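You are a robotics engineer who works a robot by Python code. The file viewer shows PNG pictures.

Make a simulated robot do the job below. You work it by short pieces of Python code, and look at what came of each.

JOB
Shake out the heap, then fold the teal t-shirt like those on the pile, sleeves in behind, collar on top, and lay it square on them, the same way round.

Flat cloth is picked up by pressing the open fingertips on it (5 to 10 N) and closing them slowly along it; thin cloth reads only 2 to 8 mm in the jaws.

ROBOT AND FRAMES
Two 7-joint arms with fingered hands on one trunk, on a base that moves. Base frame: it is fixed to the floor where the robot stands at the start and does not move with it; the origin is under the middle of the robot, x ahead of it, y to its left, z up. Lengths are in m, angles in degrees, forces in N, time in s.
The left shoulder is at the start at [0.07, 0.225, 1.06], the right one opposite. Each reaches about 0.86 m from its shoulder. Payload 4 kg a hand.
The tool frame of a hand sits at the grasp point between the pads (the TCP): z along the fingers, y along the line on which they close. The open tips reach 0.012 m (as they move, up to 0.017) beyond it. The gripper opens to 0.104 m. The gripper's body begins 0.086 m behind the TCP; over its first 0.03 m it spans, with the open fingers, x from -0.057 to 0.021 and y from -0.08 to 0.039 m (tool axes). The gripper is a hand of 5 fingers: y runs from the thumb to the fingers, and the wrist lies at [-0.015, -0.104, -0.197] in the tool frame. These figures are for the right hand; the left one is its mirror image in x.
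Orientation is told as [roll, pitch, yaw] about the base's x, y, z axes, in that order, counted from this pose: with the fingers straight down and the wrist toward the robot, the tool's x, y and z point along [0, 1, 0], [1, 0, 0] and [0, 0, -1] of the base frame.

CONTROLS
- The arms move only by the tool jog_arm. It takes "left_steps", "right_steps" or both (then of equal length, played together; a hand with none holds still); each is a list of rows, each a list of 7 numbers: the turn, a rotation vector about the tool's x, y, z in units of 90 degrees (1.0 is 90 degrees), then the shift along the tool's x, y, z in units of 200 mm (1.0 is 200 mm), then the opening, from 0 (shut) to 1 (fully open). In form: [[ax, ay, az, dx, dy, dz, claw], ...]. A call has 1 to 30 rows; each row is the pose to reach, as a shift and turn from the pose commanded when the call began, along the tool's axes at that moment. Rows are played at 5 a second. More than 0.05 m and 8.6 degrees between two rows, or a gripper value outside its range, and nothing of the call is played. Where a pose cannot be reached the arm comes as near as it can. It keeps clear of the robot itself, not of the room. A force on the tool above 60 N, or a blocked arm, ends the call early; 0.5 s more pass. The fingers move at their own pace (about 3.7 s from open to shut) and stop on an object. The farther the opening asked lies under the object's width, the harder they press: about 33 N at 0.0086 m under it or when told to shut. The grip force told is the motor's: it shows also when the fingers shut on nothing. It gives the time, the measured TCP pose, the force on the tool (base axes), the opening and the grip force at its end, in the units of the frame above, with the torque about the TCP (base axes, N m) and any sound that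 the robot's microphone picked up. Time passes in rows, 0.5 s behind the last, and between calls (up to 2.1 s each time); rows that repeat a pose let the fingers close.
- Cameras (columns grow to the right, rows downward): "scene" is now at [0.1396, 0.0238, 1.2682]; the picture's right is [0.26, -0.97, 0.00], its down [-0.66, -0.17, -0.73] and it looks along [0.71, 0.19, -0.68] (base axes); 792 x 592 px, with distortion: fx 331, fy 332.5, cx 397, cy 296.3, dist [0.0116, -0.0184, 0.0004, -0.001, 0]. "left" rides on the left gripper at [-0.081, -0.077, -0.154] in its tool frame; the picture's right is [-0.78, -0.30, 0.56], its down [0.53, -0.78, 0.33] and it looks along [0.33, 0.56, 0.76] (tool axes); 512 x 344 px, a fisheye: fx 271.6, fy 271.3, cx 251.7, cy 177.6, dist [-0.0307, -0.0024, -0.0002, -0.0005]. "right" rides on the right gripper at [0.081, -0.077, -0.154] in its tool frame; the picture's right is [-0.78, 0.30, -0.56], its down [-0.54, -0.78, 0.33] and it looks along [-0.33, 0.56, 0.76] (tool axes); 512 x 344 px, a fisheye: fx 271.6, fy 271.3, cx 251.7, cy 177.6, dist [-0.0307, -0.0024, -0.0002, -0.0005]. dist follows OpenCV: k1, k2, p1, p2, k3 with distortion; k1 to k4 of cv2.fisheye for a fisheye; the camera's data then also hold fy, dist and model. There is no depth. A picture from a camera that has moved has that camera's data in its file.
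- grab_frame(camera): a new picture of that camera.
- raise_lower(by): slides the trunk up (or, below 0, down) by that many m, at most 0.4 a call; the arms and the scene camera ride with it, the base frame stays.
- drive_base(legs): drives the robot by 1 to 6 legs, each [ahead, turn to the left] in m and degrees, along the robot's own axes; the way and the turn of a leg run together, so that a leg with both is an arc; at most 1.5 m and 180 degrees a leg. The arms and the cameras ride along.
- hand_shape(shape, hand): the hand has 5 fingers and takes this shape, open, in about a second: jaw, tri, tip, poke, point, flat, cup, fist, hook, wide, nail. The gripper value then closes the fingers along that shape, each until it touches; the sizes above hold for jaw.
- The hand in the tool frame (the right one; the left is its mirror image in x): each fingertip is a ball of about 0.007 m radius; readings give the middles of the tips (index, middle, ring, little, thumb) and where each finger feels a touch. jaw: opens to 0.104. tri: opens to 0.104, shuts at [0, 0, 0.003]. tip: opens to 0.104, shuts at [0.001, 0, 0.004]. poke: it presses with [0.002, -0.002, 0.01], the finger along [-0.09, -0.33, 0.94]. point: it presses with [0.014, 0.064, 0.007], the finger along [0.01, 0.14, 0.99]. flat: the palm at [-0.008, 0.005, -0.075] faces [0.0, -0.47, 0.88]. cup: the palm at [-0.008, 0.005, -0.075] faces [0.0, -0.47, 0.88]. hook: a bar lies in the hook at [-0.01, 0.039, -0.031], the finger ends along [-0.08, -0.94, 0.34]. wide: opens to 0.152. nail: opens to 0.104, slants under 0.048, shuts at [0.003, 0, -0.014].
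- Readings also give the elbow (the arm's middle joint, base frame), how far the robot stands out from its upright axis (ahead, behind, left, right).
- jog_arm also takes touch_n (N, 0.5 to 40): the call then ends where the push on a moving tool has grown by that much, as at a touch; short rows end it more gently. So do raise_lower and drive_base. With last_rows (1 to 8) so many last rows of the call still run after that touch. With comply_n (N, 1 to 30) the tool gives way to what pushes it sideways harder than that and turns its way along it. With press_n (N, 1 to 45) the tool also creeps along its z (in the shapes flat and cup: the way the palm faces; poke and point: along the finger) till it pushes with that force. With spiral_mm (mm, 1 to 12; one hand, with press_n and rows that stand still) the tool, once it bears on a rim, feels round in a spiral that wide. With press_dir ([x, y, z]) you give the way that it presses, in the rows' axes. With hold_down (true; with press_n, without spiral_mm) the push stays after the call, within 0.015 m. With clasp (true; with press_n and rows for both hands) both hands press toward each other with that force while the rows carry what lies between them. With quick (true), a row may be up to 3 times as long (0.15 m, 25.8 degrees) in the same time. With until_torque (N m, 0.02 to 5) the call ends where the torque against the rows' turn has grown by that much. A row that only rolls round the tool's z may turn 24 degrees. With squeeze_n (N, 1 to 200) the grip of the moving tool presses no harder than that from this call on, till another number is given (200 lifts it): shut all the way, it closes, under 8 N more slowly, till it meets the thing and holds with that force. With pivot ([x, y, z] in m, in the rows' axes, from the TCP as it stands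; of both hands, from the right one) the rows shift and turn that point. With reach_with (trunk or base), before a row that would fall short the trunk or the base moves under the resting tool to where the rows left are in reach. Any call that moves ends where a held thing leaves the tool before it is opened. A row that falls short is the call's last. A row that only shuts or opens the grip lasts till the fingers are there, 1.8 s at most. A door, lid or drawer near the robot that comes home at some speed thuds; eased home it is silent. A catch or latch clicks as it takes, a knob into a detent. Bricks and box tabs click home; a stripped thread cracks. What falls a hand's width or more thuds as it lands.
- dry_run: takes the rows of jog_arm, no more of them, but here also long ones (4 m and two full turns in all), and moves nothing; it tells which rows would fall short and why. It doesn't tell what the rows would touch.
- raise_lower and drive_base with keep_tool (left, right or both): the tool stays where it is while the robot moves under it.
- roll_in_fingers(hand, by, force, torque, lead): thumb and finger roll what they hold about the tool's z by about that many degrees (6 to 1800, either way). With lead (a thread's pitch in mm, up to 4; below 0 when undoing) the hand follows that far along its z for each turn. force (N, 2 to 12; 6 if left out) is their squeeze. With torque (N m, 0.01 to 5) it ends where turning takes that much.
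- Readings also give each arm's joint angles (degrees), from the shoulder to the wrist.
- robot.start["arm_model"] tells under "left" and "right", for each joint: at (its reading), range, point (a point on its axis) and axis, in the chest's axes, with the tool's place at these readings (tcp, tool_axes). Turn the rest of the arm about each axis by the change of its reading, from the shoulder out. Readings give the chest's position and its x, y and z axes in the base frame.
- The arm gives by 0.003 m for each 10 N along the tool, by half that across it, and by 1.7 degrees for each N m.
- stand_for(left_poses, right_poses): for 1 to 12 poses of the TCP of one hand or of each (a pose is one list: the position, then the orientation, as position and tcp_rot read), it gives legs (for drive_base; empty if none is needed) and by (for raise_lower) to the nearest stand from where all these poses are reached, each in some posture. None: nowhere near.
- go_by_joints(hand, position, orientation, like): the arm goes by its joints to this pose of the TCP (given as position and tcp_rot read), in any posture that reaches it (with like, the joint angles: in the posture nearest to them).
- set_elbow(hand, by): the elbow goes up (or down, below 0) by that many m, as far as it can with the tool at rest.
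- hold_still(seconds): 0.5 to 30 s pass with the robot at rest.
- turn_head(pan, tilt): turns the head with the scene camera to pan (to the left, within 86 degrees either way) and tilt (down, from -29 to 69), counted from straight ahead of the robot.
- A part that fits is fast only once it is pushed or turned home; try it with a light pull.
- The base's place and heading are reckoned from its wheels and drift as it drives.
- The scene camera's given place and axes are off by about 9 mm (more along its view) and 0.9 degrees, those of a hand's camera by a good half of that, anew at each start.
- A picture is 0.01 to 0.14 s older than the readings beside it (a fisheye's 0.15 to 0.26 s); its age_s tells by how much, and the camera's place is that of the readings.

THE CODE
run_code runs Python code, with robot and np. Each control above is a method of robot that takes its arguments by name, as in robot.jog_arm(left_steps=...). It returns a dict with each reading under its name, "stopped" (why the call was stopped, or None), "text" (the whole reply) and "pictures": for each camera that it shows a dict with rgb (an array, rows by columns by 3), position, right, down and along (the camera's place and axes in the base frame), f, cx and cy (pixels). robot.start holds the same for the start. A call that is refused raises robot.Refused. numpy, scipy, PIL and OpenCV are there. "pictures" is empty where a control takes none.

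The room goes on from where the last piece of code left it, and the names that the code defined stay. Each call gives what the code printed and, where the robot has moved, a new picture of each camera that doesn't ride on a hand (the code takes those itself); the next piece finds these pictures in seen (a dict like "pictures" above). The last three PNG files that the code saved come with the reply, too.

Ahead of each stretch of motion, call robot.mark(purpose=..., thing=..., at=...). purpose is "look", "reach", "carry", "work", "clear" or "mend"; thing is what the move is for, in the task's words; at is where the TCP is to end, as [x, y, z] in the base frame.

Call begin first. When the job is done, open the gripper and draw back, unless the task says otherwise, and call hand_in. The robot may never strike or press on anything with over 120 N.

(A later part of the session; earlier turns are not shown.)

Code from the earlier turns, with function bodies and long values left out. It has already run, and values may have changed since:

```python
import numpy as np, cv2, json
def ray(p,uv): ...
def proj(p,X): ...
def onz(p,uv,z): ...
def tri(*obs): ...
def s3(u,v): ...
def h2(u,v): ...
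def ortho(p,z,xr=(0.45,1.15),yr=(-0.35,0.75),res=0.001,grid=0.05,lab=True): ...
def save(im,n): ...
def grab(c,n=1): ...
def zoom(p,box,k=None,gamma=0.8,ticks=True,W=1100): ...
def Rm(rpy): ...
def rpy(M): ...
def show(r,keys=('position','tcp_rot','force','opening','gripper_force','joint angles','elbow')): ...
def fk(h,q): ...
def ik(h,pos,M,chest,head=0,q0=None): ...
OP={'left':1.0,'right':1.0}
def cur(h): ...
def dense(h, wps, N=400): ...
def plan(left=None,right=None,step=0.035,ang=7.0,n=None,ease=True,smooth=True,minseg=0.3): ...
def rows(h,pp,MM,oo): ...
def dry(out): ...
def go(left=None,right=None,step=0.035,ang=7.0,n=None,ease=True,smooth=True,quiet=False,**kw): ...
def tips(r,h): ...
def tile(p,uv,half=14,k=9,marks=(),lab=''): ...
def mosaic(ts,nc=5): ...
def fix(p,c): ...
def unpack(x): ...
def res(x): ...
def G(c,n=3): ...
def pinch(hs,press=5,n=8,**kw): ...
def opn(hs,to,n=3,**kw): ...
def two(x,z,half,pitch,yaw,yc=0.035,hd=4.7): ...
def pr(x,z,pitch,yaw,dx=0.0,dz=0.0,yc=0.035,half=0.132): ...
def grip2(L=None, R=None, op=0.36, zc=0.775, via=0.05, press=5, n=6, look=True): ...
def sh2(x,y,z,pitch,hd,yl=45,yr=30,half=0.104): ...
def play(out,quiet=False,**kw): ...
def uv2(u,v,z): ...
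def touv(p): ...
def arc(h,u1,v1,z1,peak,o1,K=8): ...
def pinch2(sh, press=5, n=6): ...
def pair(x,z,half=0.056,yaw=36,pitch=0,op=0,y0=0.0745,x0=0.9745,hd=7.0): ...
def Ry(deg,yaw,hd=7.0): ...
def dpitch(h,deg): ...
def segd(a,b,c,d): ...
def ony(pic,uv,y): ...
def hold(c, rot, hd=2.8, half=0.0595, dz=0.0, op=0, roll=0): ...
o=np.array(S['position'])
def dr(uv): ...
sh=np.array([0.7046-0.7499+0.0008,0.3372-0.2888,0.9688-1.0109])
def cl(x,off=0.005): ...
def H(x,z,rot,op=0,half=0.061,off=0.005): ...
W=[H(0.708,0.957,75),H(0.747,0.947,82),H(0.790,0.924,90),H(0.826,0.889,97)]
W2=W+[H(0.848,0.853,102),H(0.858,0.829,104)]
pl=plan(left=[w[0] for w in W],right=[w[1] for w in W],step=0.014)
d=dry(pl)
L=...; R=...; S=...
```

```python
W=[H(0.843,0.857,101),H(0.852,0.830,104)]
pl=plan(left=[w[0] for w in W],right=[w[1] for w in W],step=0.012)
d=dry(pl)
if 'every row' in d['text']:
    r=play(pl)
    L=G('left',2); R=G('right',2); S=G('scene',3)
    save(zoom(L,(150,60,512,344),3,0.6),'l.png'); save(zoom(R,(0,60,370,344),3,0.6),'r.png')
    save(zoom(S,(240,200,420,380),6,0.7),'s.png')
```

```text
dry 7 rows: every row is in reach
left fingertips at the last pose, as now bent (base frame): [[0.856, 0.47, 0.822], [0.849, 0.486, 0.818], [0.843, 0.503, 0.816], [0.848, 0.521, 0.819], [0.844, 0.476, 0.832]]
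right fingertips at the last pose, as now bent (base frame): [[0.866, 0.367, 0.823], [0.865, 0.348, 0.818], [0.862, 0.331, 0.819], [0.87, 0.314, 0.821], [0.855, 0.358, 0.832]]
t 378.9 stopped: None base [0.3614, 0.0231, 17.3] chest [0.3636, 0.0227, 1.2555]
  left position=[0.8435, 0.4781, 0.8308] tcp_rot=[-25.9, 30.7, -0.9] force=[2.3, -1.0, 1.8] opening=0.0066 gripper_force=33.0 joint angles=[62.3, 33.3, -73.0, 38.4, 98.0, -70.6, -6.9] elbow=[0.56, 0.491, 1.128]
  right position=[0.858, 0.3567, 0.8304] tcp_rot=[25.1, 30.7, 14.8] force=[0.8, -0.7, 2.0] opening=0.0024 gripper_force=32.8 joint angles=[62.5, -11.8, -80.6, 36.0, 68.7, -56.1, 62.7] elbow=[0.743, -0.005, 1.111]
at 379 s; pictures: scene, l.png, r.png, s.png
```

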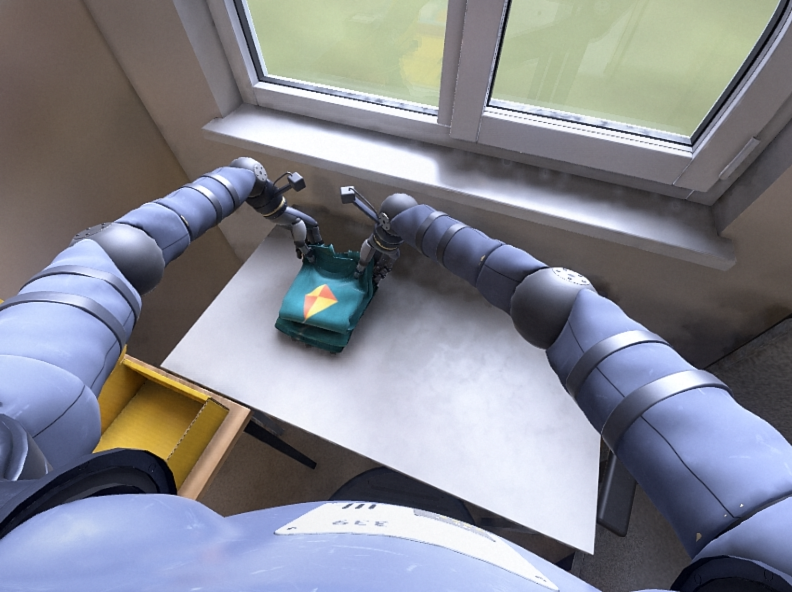

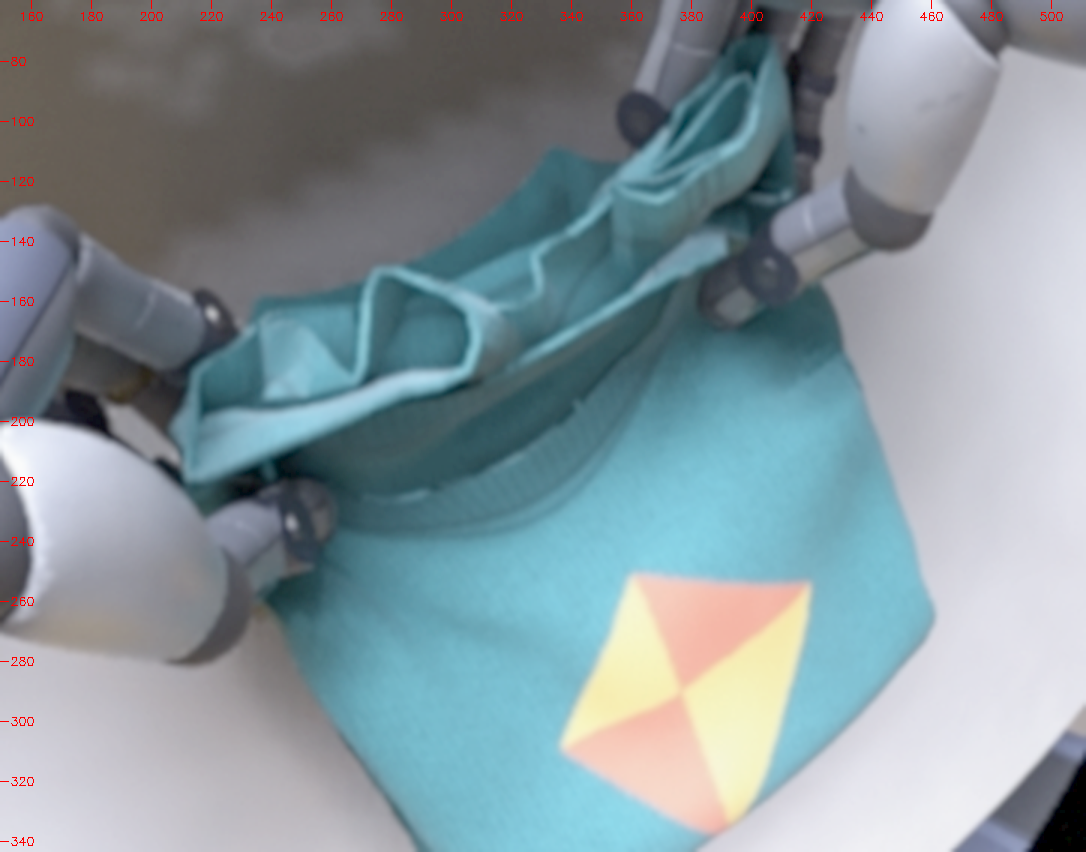

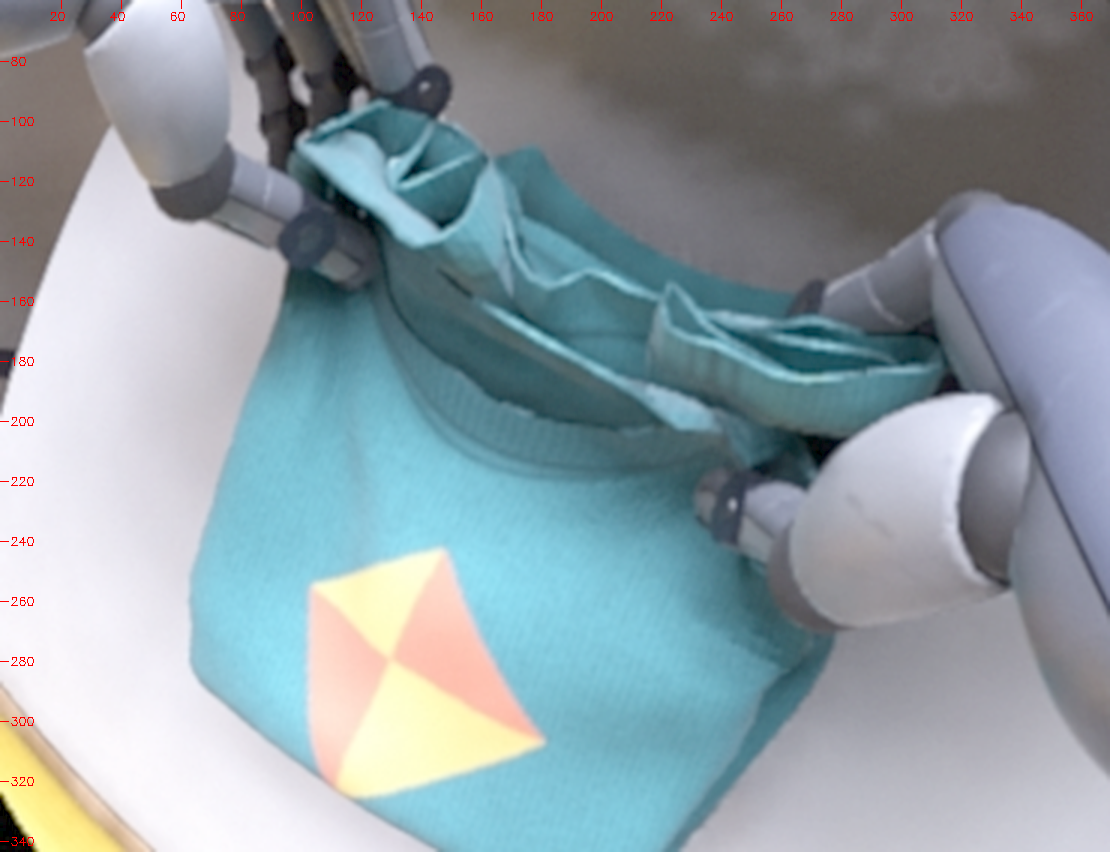

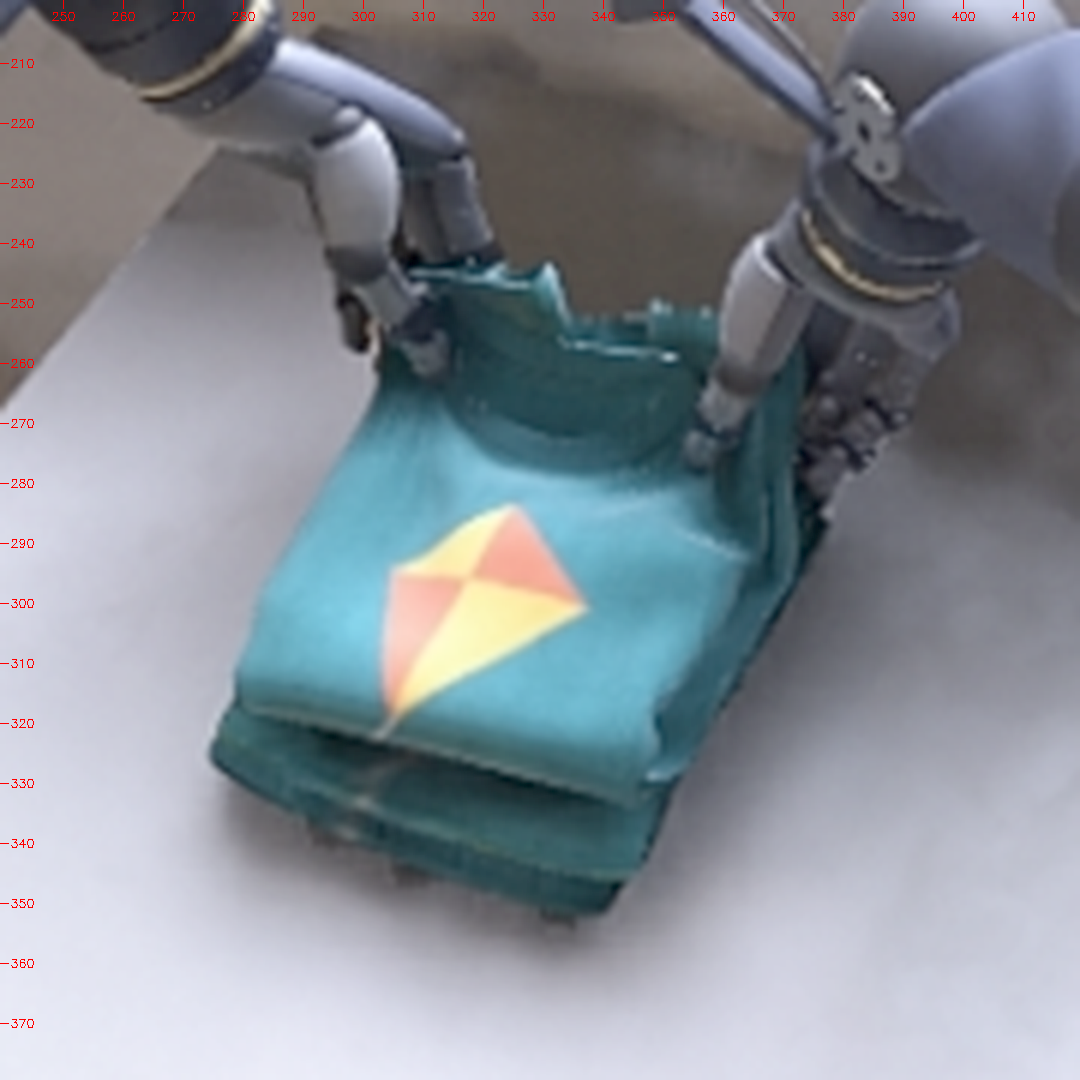

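```python
print('kite top',tri((L,(360,251)),(R,(147,242)),(S,(325,284))))
print('kite tip',tri((L,(390,337)),(R,(114,325)),(S,(305,320))))
print('foldR',tri((L,(460,267)),(S,(348,332))))
W=[H(0.860,0.832,101,0.12),H(0.878,0.834,96,0.28),H(0.908,0.834,88,0.36)]
pl=plan(left=[w[0] for w in W],right=[w[1] for w in W],n=9,ease=False)
print(pl['left'][2])
d=dry(pl)
if 'every row' in d['text']:
    robot.mark(purpose='clear',thing='let go of the teal t-shirt and stroke its collar flat',at=[0.90,0.485,0.835])
    r=play(pl)
    L=G('left',2); R=G('right',2); S=G('scene',3)
    save(zoom(L,(150,60,512,344),3,0.6),'l.png'); save(zoom(R,(0,60,370,344),3,0.6),'r.png')
    save(zoom(S,(250,200,430,380),6,0.7),'s.png')
```

```text
kite top (array([0.7998, 0.4102, 0.8338]), array([0.0012, 0.0027, 0.0021]))
kite tip (array([0.7049, 0.3999, 0.8261]), array([0.0022, 0.004 , 0.0021]))
foldR (array([0.7239, 0.307 , 0.8213]), array([0.0001, 0.0001]))
[0.06614811 0.13076136 0.1886526  0.24654383 0.28763596 0.30572697
 0.32381798 0.34190899 0.36      ]
dry 9 rows: every row is in reach
left fingertips at the last pose, as now bent (base frame): [[0.915, 0.477, 0.828], [0.909, 0.493, 0.824], [0.904, 0.51, 0.821], [0.907, 0.528, 0.826], [0.9, 0.483, 0.835]]
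right fingertips at the last pose, as now bent (base frame): [[0.925, 0.374, 0.829], [0.926, 0.356, 0.823], [0.922, 0.338, 0.823], [0.93, 0.321, 0.827], [0.912, 0.365, 0.835]]
t 381.5 stopped: None base [0.3614, 0.0231, 17.3] chest [0.3636, 0.0227, 1.2555]
  left position=[0.9012, 0.485, 0.8335] tcp_rot=[-23.4, 14.5, -0.2] force=[1.4, 0.1, 0.4] opening=0.0362 gripper_force=0.1 joint angles=[60.6, 32.0, -67.0, 37.2, 98.4, -58.0, -15.8] elbow=[0.561, 0.486, 1.12]
  right position=[0.9164, 0.3639, 0.8341] tcp_rot=[23.1, 14.6, 13.8] force=[0.4, -0.1, 1.2] opening=0.0372 gripper_force=0.0 joint angles=[63.9, -11.9, -84.9, 35.0, 56.7, -46.0, 67.6] elbow=[0.745, -0.003, 1.117]
at 382 s; pictures: scene, l.png, r.png, s.png
```

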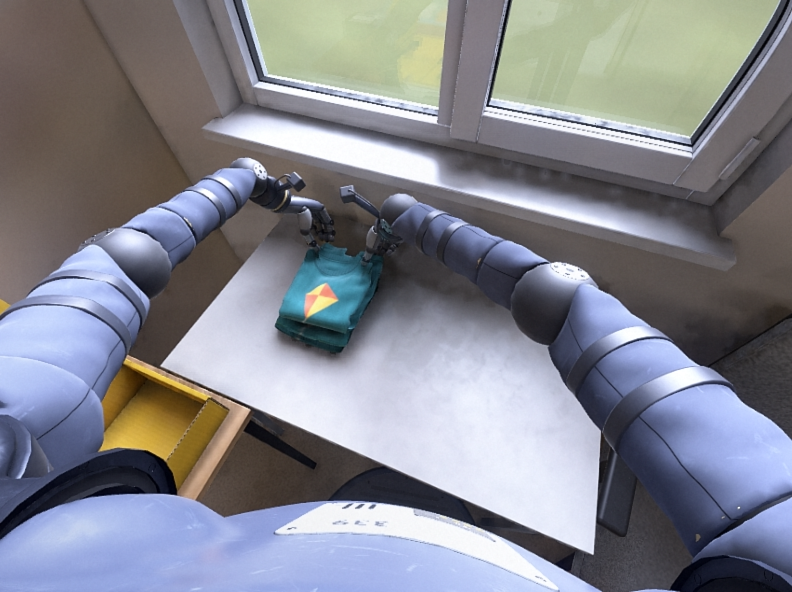

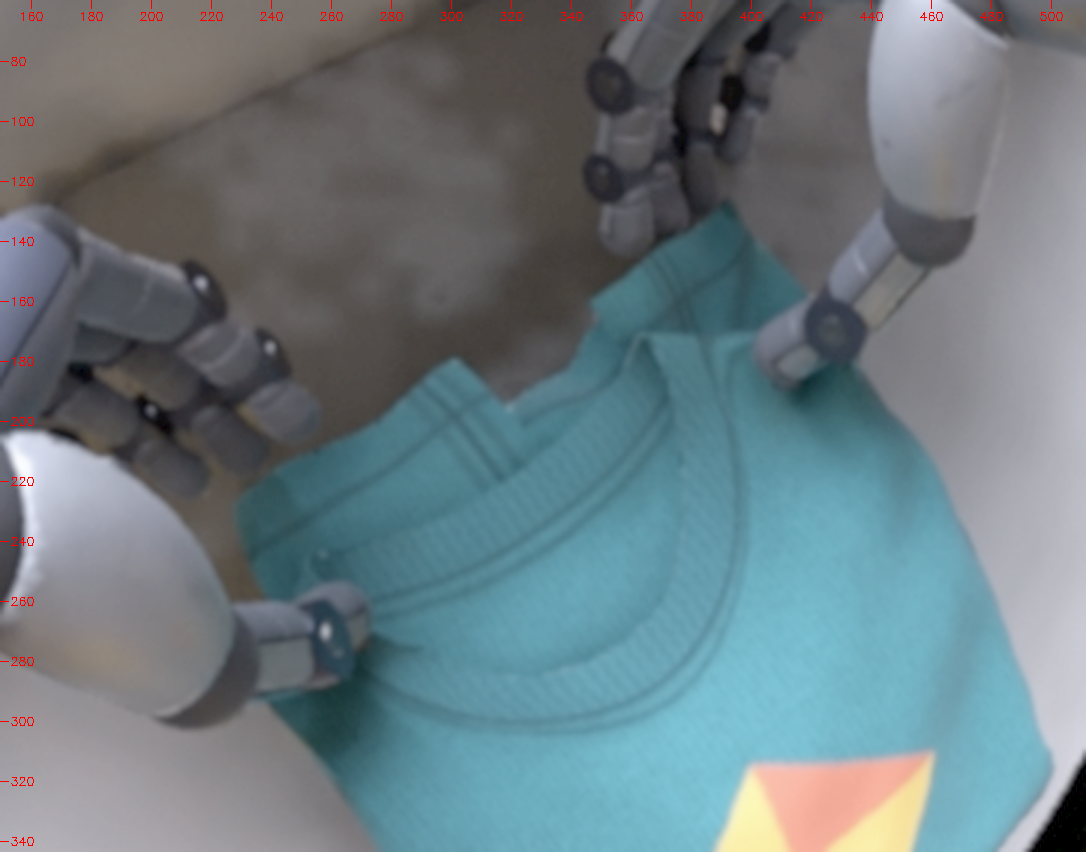

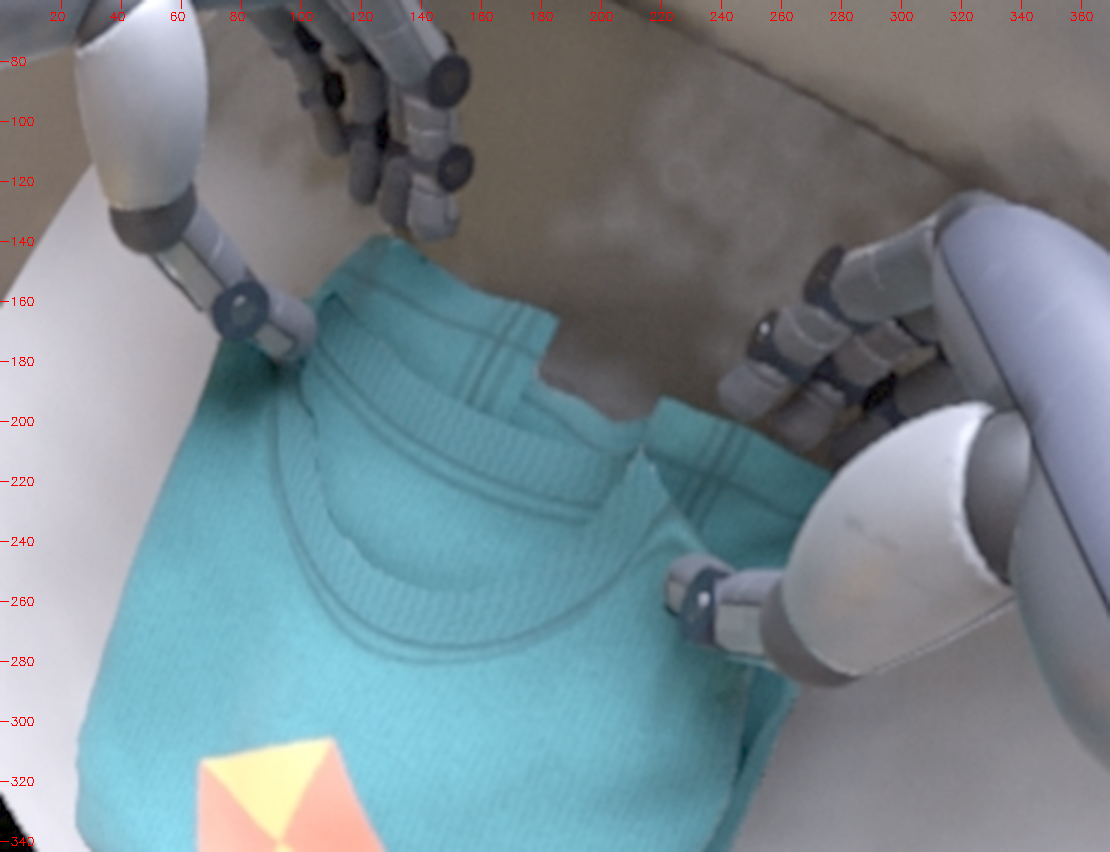

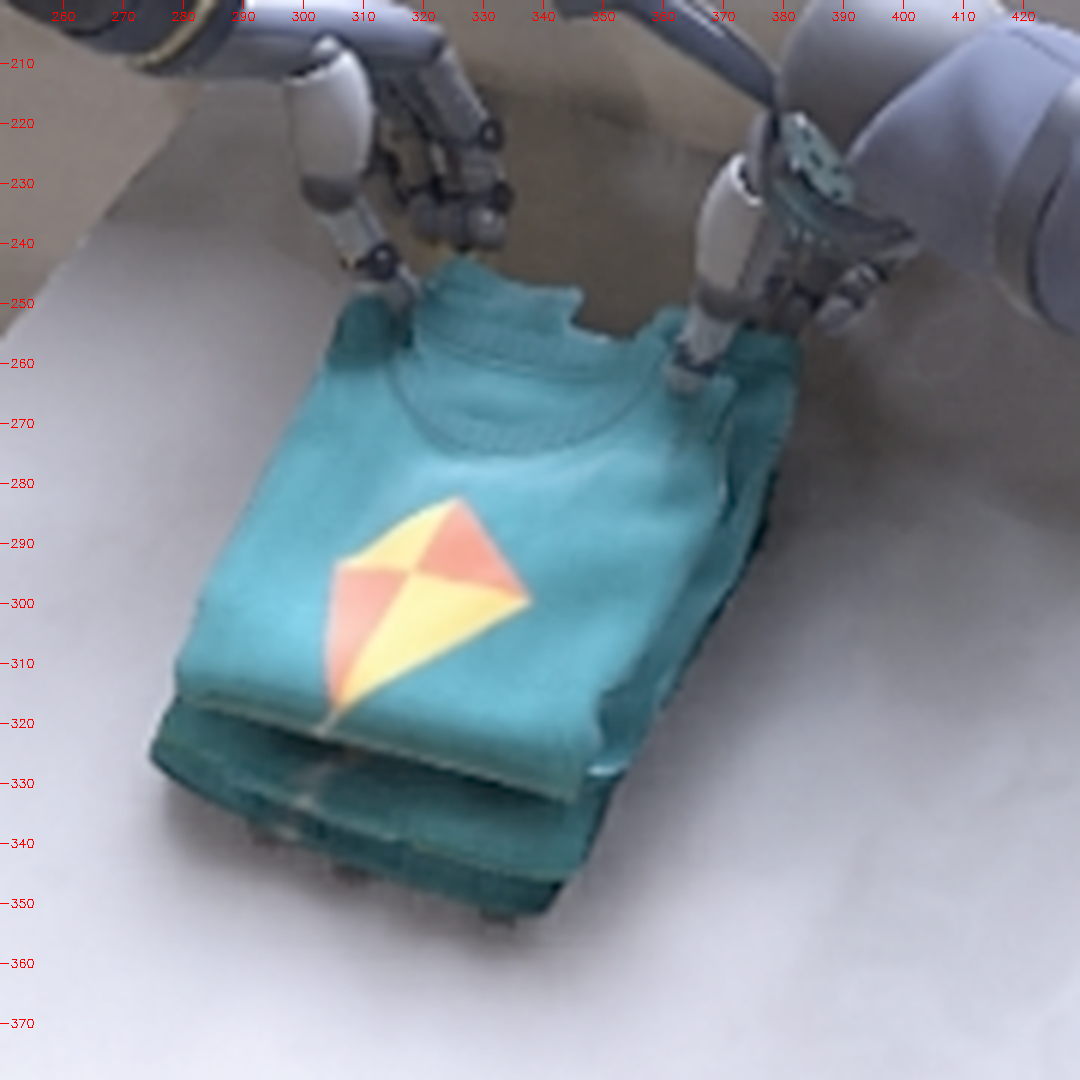

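```python
print('hem L outer',tri((L,(230,226)),(R,(127,139)),(S,(326,243))))
print('hem L inner',tri((L,(302,179)),(R,(186,165)),(S,(346,247.5))))
print('hem R inner',tri((L,(346,160)),(R,(221,192)),(S,(360,251))))
print('hem R outer',tri((L,(392,127)),(S,(382,256))))
print('collar tip R',tri((L,(364,171)),(R,(214,209))))
print('collar tip L',tri((L,(254,244)),(R,(110,158))))
print('kite top',tri((L,(400,314)),(R,(110,306)),(S,(326,282.5))))
print('foldR',tri((L,(500,315)),(S,(348.5,331))))
save(np.hstack([ortho(P,0.822,(0.66,0.96),(0.27,0.55),0.00045,0.02) for P in (L,R,S)]),'o.png')
```

```text
hem L outer (array([0.9176, 0.4976, 0.8082]), array([0.0052, 0.0021, 0.0041]))
hem L inner (array([0.9271, 0.4346, 0.8161]), array([0.0015, 0.0041, 0.0032]))
hem R inner (array([0.9263, 0.3959, 0.8222]), array([0.0023, 0.0024, 0.0016]))
hem R outer (array([0.9375, 0.342 , 0.8206]), array([0.0016, 0.0016]))
collar tip R (array([0.9113, 0.3895, 0.8255]), array([0.0013, 0.0013]))
collar tip L (array([0.8926, 0.4869, 0.8228]), array([0.0008, 0.0008]))
kite top (array([0.8028, 0.4098, 0.8356]), array([0.0012, 0.0026, 0.0018]))
foldR (array([0.7267, 0.3068, 0.8218]), array([0.0008, 0.0008]))
at 382 s; pictures: o.png
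```

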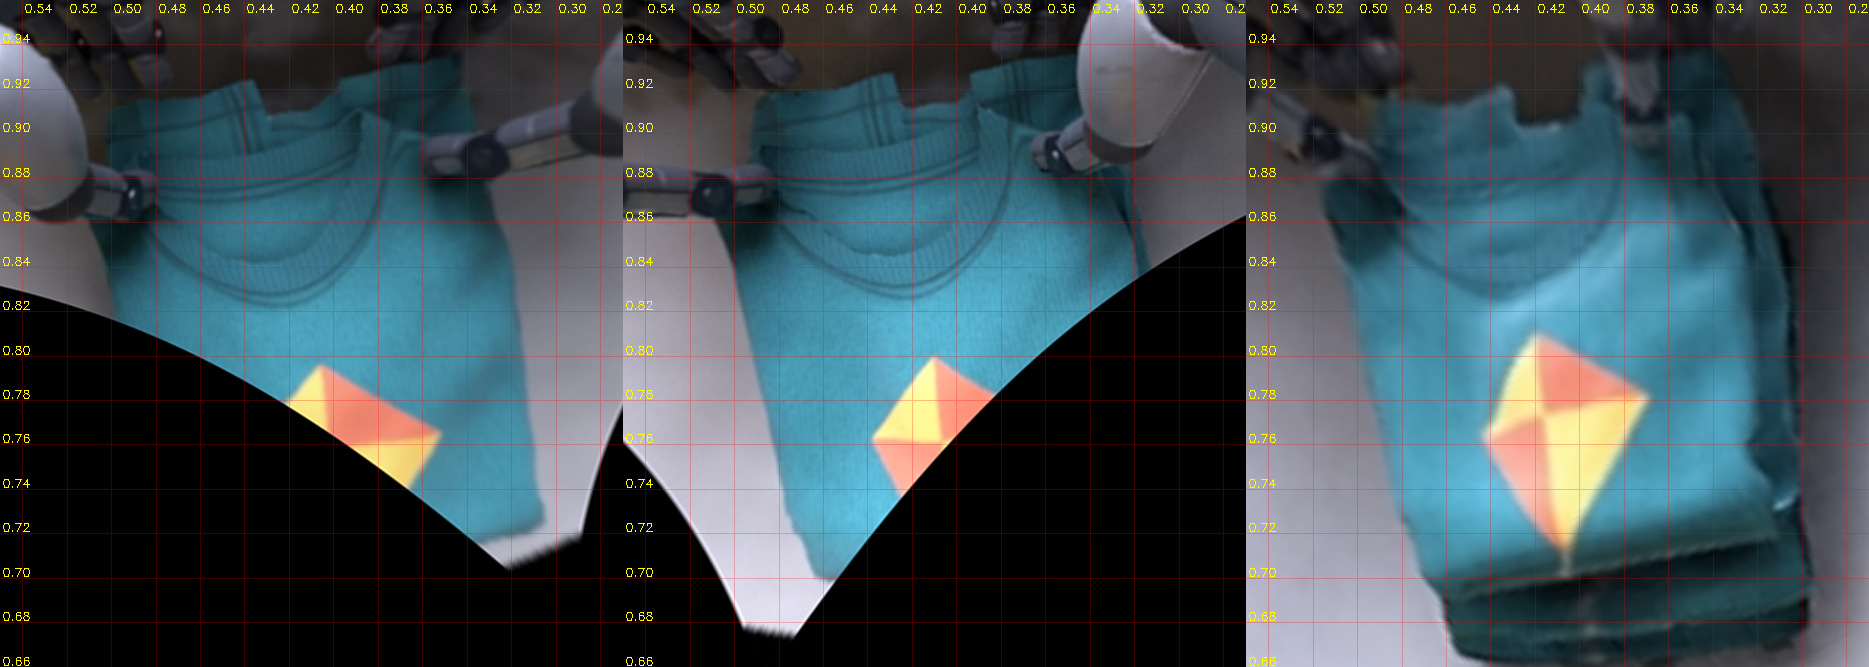

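```python
a1,b1=H(0.905,0.875,82,0.4)
pl=plan(left=[a1,((0.83,0.49,0.955),(-10,-5,-2),0.6)],right=[b1,((0.83,0.27,0.955),(10,-3,22),0.6)],step=0.025)
d=dry(pl)
if 'every row' in d['text']:
    robot.mark(purpose='clear',thing='folded teal t-shirt on the pile',at=[0.83,0.49,0.955])
    r=play(pl)
    L=G('left',3); R=G('right',3); S=G('scene',3)
    save(zoom(L,(150,100,512,344),3,0.6),'l.png'); save(zoom(R,(0,60,370,344),3,0.6),'r.png')
    save(zoom(S,(250,200,430,380),6,0.7),'s.png')
```

```text
dry 10 rows: every row is in reach
left fingertips at the last pose, as now bent (base frame): [[0.855, 0.482, 0.954], [0.855, 0.499, 0.951], [0.857, 0.516, 0.952], [0.859, 0.533, 0.962], [0.804, 0.49, 0.95]]
right fingertips at the last pose, as now bent (base frame): [[0.851, 0.286, 0.953], [0.858, 0.27, 0.95], [0.864, 0.254, 0.951], [0.873, 0.239, 0.961], [0.805, 0.26, 0.95]]
t 384.2 stopped: None base [0.3614, 0.0231, 17.3] chest [0.3634, 0.0223, 1.2552]
  left position=[0.8294, 0.4898, 0.955] tcp_rot=[-9.8, -4.9, -1.9] force=[1.1, 0.0, -0.4] opening=0.0616 gripper_force=0.0 joint angles=[59.1, 65.7, -70.2, 94.5, 80.5, -39.6, 9.5] elbow=[0.405, 0.578, 1.183]
  right position=[0.8301, 0.269, 0.9553] tcp_rot=[10.1, -3.1, 21.9] force=[0.9, 0.7, -0.3] opening=0.0616 gripper_force=0.1 joint angles=[77.6, 11.0, -96.7, 99.5, 35.4, -73.8, 97.1] elbow=[0.815, -0.119, 1.182]
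at 384 s; pictures: scene, l.png, r.png, s.png
```

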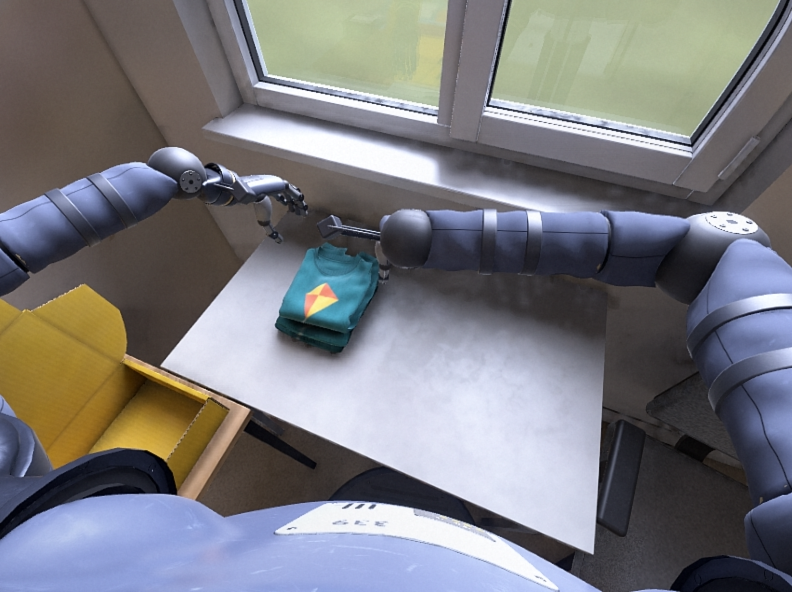

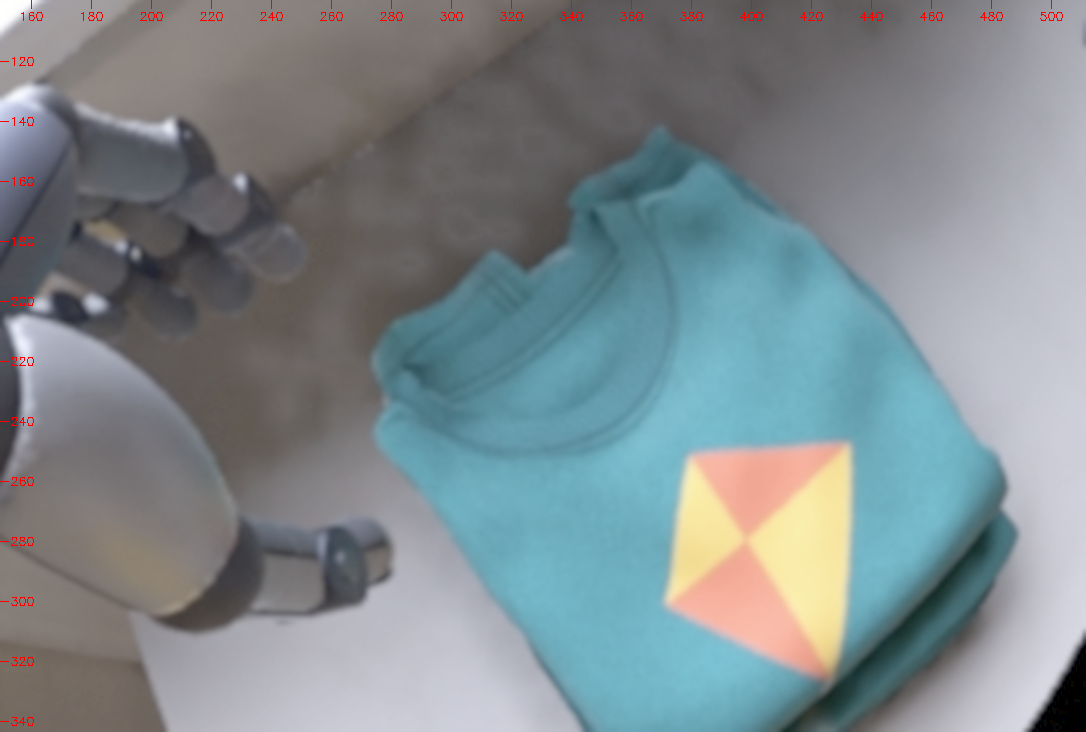

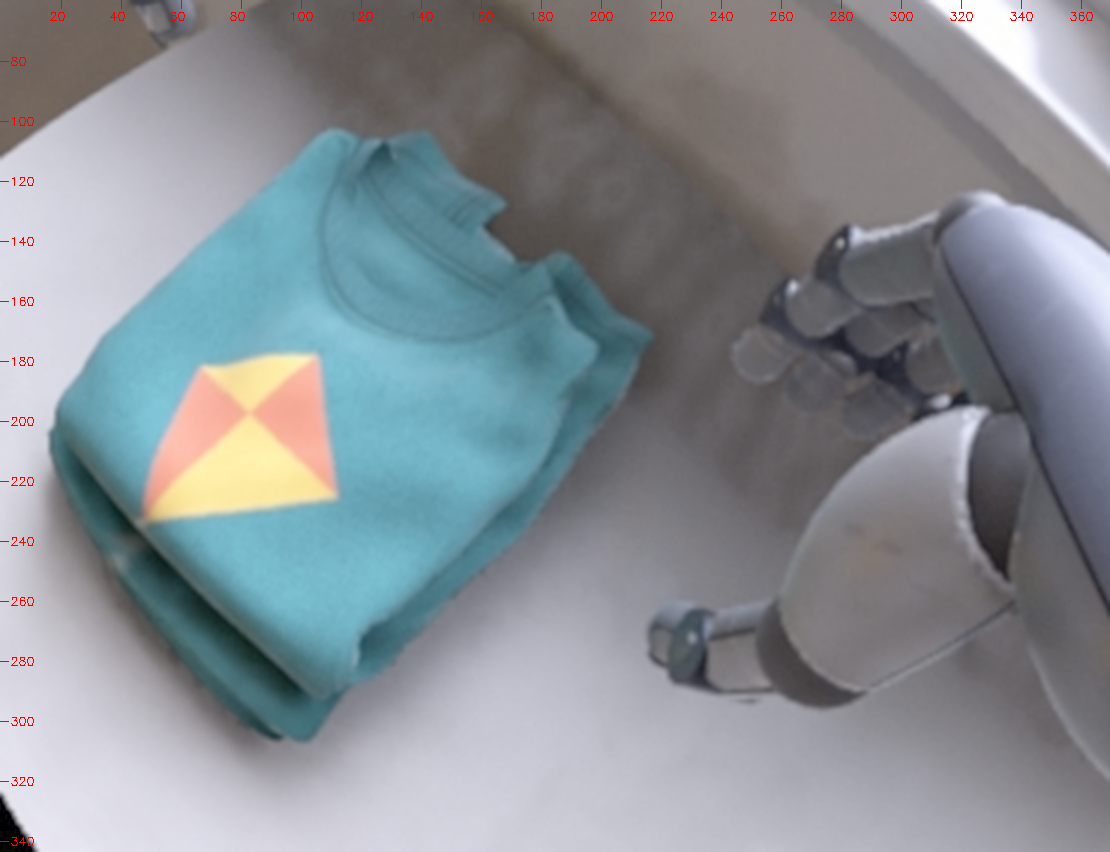

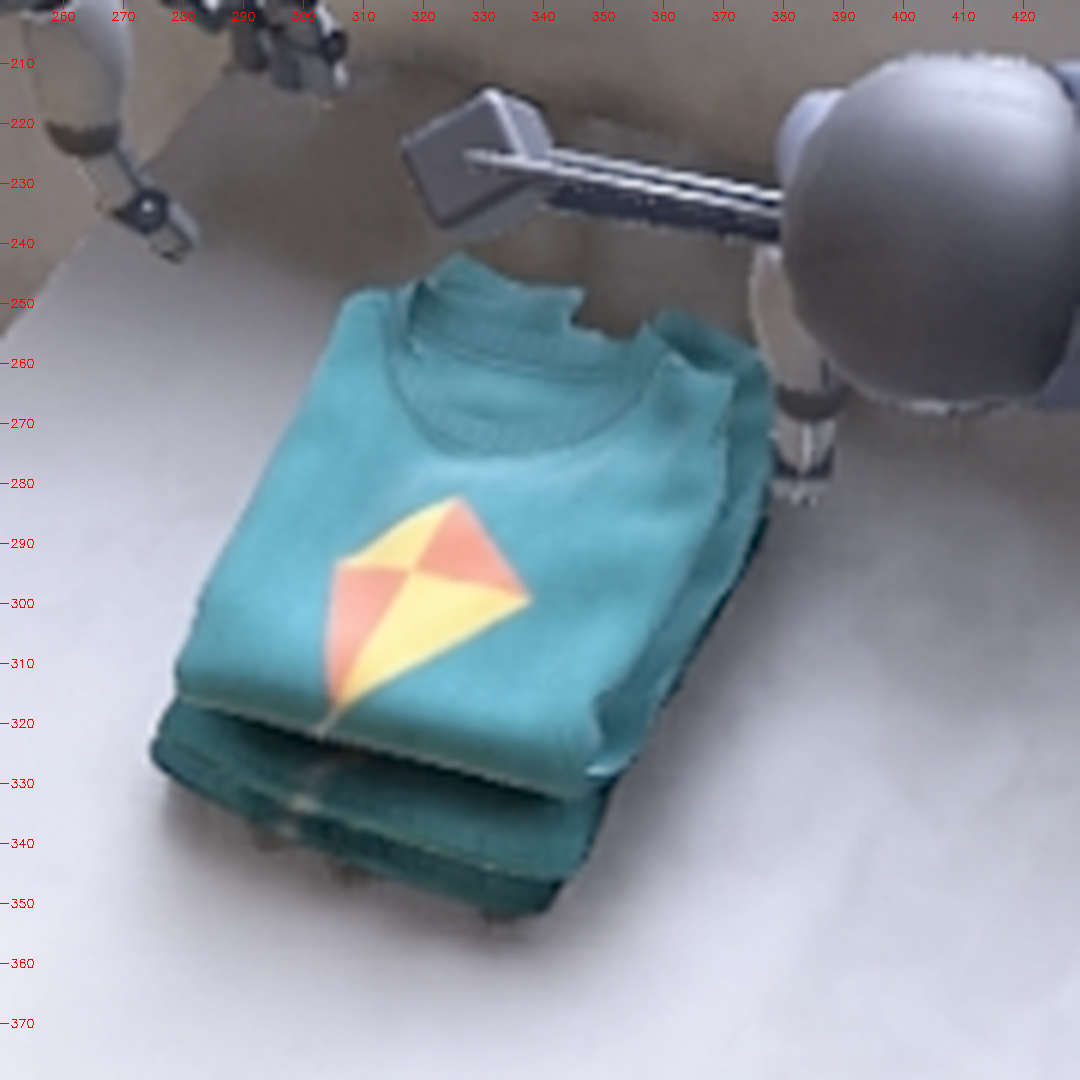

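```python
a=np.radians(7.2); U=np.array([np.cos(a),np.sin(a)]); V=np.array([-np.sin(a),np.cos(a)]); O2=np.array([0.693,0.3925])
def rep(n,*obs):
    p,e=tri(*obs); print(f'{n:12s}',p.round(3),'u,v',round((p[:2]-O2)@U,3),round((p[:2]-O2)@V,3),'err',e.round(4))
rep('kite top',(L,(379.5,251)),(R,(105.5,177.5)),(S,(326,282.3)))
rep('kite mid',(L,(398.5,279.5)),(R,(82.7,197)),(S,(318.5,294.5)))
rep('kite r',(L,(433,247)),(R,(112,225.5)),(S,(338,300)))
rep('kite l',(L,(371.5,300.5)),(R,(67,181.5)),(S,(305.5,293.5)))
rep('kite tip',(L,(427,327)),(R,(47.5,233)),(S,(305.3,319)))
rep('hem R',(L,(370,142)),(R,(217.5,172)))
rep('hem R in',(L,(340,165)),(R,(187,144)),(S,(360,251.5)))
rep('hem L in',(L,(314,183)),(R,(168.5,127.5)),(S,(346.5,247.5)))
rep('hem L',(L,(280,208)),(R,(141,104)),(S,(326.5,242)))
rep('shoulder R',(L,(384,153)),(R,(199,176)),(S,(372,262.5)))
rep('shoulder L',(L,(275,243)),(R,(110,102.5)),(S,(307.5,249)))
rep('fold R',(L,(485,263)),(R,(108,290)),(S,(346,332)))
rep('pile near R',(L,(489,278)),(R,(101,306)),(S,(343.5,346)))
rep('fold L',(R,(18.5,196)),(S,(279,313)))
rep('pile near L',(R,(16,207)),(S,(275,323)))
save(np.hstack([ortho(P,0.815,(0.66,0.96),(0.27,0.55),0.00045,0.02) for P in (L,R,S)]),'o.png')
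```

```text
kite top     [0.803 0.41  0.836] u,v 0.111 0.004 err [0.0014 0.0021 0.0013]
kite mid     [0.767 0.406 0.836] u,v 0.075 0.005 err [0.002  0.0022 0.0012]
kite r       [0.774 0.36  0.837] u,v 0.077 -0.043 err [0.0014 0.0024 0.0014]
kite l       [0.762 0.44  0.825] u,v 0.075 0.038 err [0.0012 0.0024 0.0018]
kite tip     [0.707 0.401 0.827] u,v 0.015 0.007 err [0.0023 0.0029 0.0012]
hem R        [0.944 0.338 0.804] u,v 0.243 -0.085 err [0.0011 0.0011]
hem R in     [0.926 0.394 0.822] u,v 0.232 -0.027 err [0.0014 0.0027 0.0018]
hem L in     [0.928 0.435 0.814] u,v 0.238 0.013 err [0.0011 0.0028 0.0023]
hem L        [0.917 0.488 0.82 ] u,v 0.234 0.067 err [0.0005 0.0009 0.0011]
shoulder R   [0.897 0.344 0.839] u,v 0.197 -0.074 err [0.0011 0.0018 0.0013]
shoulder L   [0.872 0.509 0.829] u,v 0.192 0.094 err [0.0007 0.0024 0.0027]
fold R       [0.724 0.312 0.817] u,v 0.021 -0.084 err [0.0017 0.003  0.0015]
pile near R  [0.704 0.306 0.794] u,v -0.0 -0.087 err [0.0011 0.0036 0.0034]
fold L       [0.698 0.47  0.813] u,v 0.015 0.076 err [0.0011 0.0011]
pile near L  [0.684 0.479 0.782] u,v 0.002 0.087 err [0.0029 0.0029]
at 384 s; pictures: o.png
```

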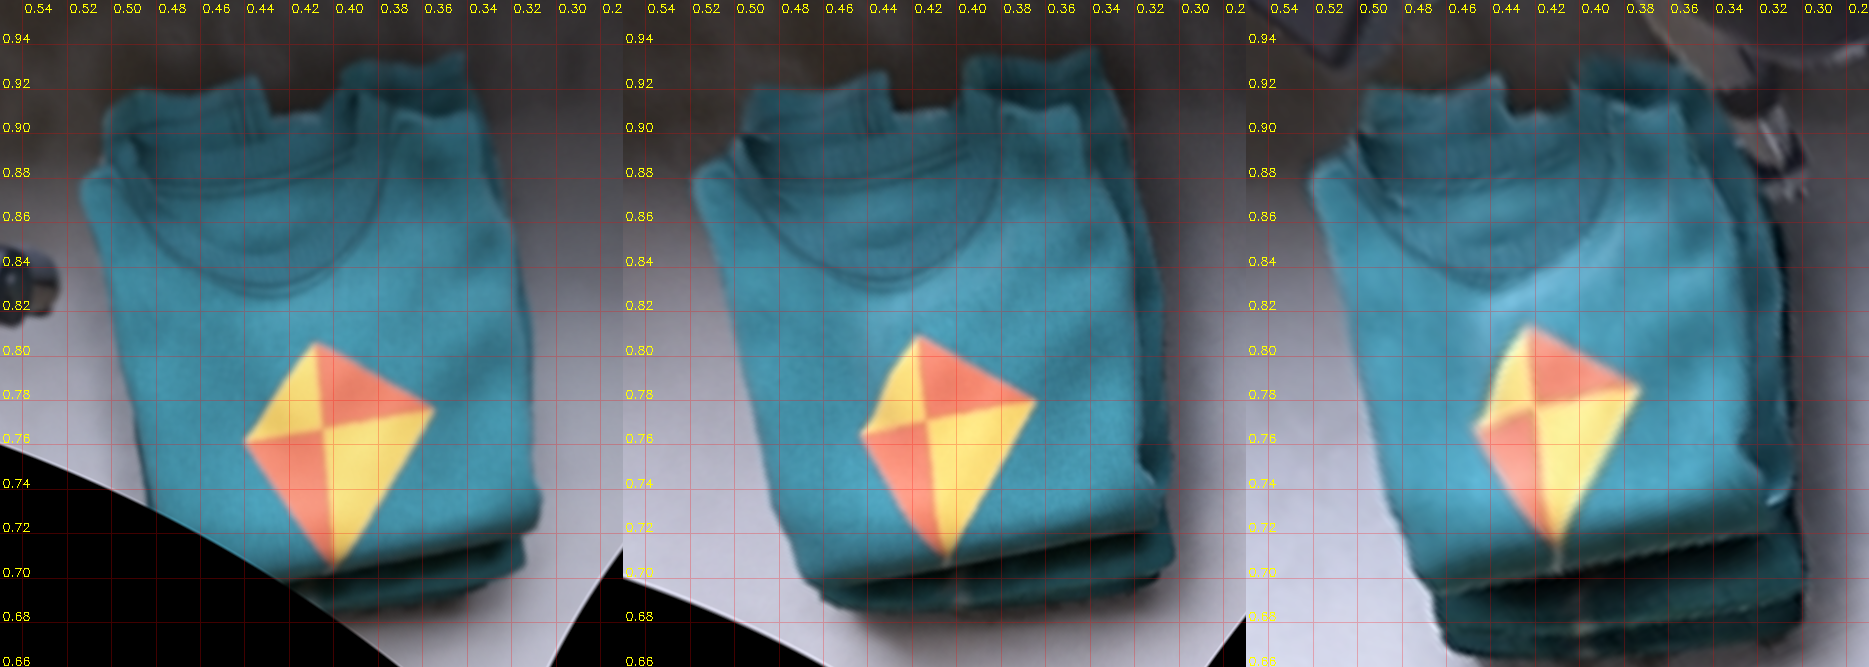

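```python
robot.mark(purpose='work',thing='pat the folded teal t-shirt flat on the pile',at=[0.797,0.397,0.74])
r=robot.hand_shape(shape='flat',hand='left'); show(r); print(r['left_fingertips'],r['left_opening'])
OP['left']=1.0
M=Rm((0,-28,7))
print(np.round(np.array(r['left_fingertips'])@M.T,3), np.round(M@np.array([0.008,0.005,-0.075]),3))
pl=plan(left=[((0.805,0.415,0.88),(0,-22,5),1.0),((0.797,0.397,0.805),(0,-28,7),1.0)],
        right=[((0.80,0.14,0.965),(5,-3,30),0.8),((0.77,0.02,0.965),(0,-3,38),0.9)],step=0.03)
d=dry(pl)
```

```text
t 385.1 stopped: None base [0.3614, 0.0231, 17.3] chest [0.3635, 0.0226, 1.2552]
  left position=[0.8297, 0.4901, 0.9551] tcp_rot=[-9.9, -4.9, -1.9] force=[1.4, -0.4, 0.2] opening=0.096 gripper_force=0.1 joint angles=[59.1, 65.7, -70.2, 94.5, 80.6, -39.6, 9.3] elbow=[0.406, 0.578, 1.183]
  right position=[0.8301, 0.27, 0.9552] tcp_rot=[10.1, -3.0, 21.9] force=[1.1, 0.6, 0.1] opening=0.0618 gripper_force=0.0 joint angles=[77.6, 10.9, -96.7, 99.3, 35.5, -73.7, 96.9] elbow=[0.815, -0.118, 1.182]
[[-0.01, 0.0922, -0.0193], [0.0106, 0.0989, -0.0134], [0.0323, 0.0918, -0.0177], [0.0543, 0.0729, -0.033], [-0.0446, 0.0545, -0.0465]] 0.096
[[ 0.073 -0.001  0.06 ]
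 [ 0.079  0.02   0.058]
 [ 0.068  0.041  0.059]
 [ 0.042  0.06   0.063]
 [ 0.032 -0.041  0.067]] [-0.032  0.004  0.069]
dry 11 rows: every row is in reach
left fingertips at the last pose, as now bent (base frame): [[0.869, 0.394, 0.864], [0.876, 0.417, 0.863], [0.865, 0.437, 0.864], [0.839, 0.456, 0.868], [0.828, 0.355, 0.871]]
right fingertips at the last pose, as now bent (base frame): [[0.796, 0.048, 0.963], [0.807, 0.034, 0.963], [0.817, 0.021, 0.967], [0.828, 0.011, 0.979], [0.739, -0.004, 0.96]]
at 385 s; pictures: scene
```

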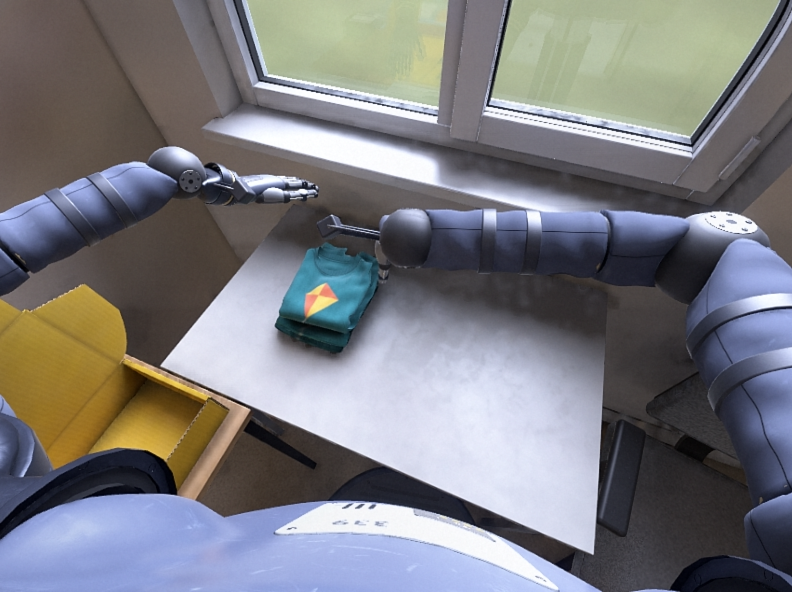

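```python
pl=plan(left=[((0.806,0.415,0.875),(0,-25,5),1.0),((0.798,0.396,0.797),(0,-33,7),1.0)],
        right=[((0.80,0.14,0.965),(5,-3,30),0.8),((0.77,0.02,0.965),(0,-3,38),0.9)],step=0.03)
d=dry(pl)
if 'every row' in d['text']:
    r=play(pl)
    M=Rm(r['left_tcp_rot']); print(np.round(np.array(r['left_fingertips'])@M.T+np.array(r['left_position']),3))
    r=go(left=[((0.798,0.396,0.744),None,1.0)],step=0.008,ease=False,touch_n=7,quiet=True); show(r)
    S=G('scene',2); save(zoom(S,(230,220,430,400),5,0.7),'s.png')
```

```text
dry 11 rows: every row is in reach
left fingertips at the last pose, as now bent (base frame): [[0.865, 0.392, 0.862], [0.872, 0.415, 0.862], [0.861, 0.435, 0.862], [0.834, 0.454, 0.864], [0.823, 0.353, 0.865]]
right fingertips at the last pose, as now bent (base frame): [[0.796, 0.048, 0.963], [0.807, 0.034, 0.963], [0.817, 0.021, 0.967], [0.828, 0.011, 0.979], [0.739, -0.004, 0.96]]
t 387.8 stopped: None base [0.3614, 0.0231, 17.3] chest [0.3635, 0.0223, 1.2556]
  left position=[0.7977, 0.3955, 0.797] tcp_rot=[-0.1, -33.1, 6.9] force=[-0.9, -0.3, -0.6] opening=0.0 gripper_force=0.1 joint angles=[4.8, 45.8, -44.2, 99.8, -45.0, -27.2, 91.6] elbow=[0.329, 0.485, 1.018]
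  right position=[0.77, 0.0192, 0.9658] tcp_rot=[-0.4, -3.3, 38.0] force=[-0.2, 1.8, 0.5] opening=0.0936 gripper_force=0.0 joint angles=[81.8, 54.1, -107.6, 143.2, 26.7, -70.4, 82.0] elbow=[0.769, -0.356, 1.22]
[[0.866 0.391 0.87 ]
 [0.874 0.416 0.871]
 [0.862 0.435 0.87 ]
 [0.834 0.455 0.868]
 [0.824 0.358 0.868]]
t 390.4 stopped: stopped in row 7 (left hand): the force on the tool changed by as much as was asked; the commanded pose now lies on the row's line, as far along as the tool got base [0.3614, 0.0231, 17.3] chest [0.363, 0.0222, 1.2555]
  left position=[0.798, 0.3959, 0.756] tcp_rot=[-0.3, -33.0, 7.0] force=[0.2, 0.2, 2.4] opening=0.0 gripper_force=0.0 joint angles=[1.7, 39.1, -39.4, 91.2, -56.1, -20.9, 97.2] elbow=[0.327, 0.454, 0.992]
  right position=[0.7697, 0.0196, 0.9654] tcp_rot=[-0.4, -3.2, 37.9] force=[0.9, 1.5, -0.2] opening=0.0936 gripper_force=0.0 joint angles=[81.8, 53.9, -107.6, 143.1, 26.8, -70.4, 82.1] elbow=[0.77, -0.355, 1.22]
at 390 s; pictures: scene, s.png
```

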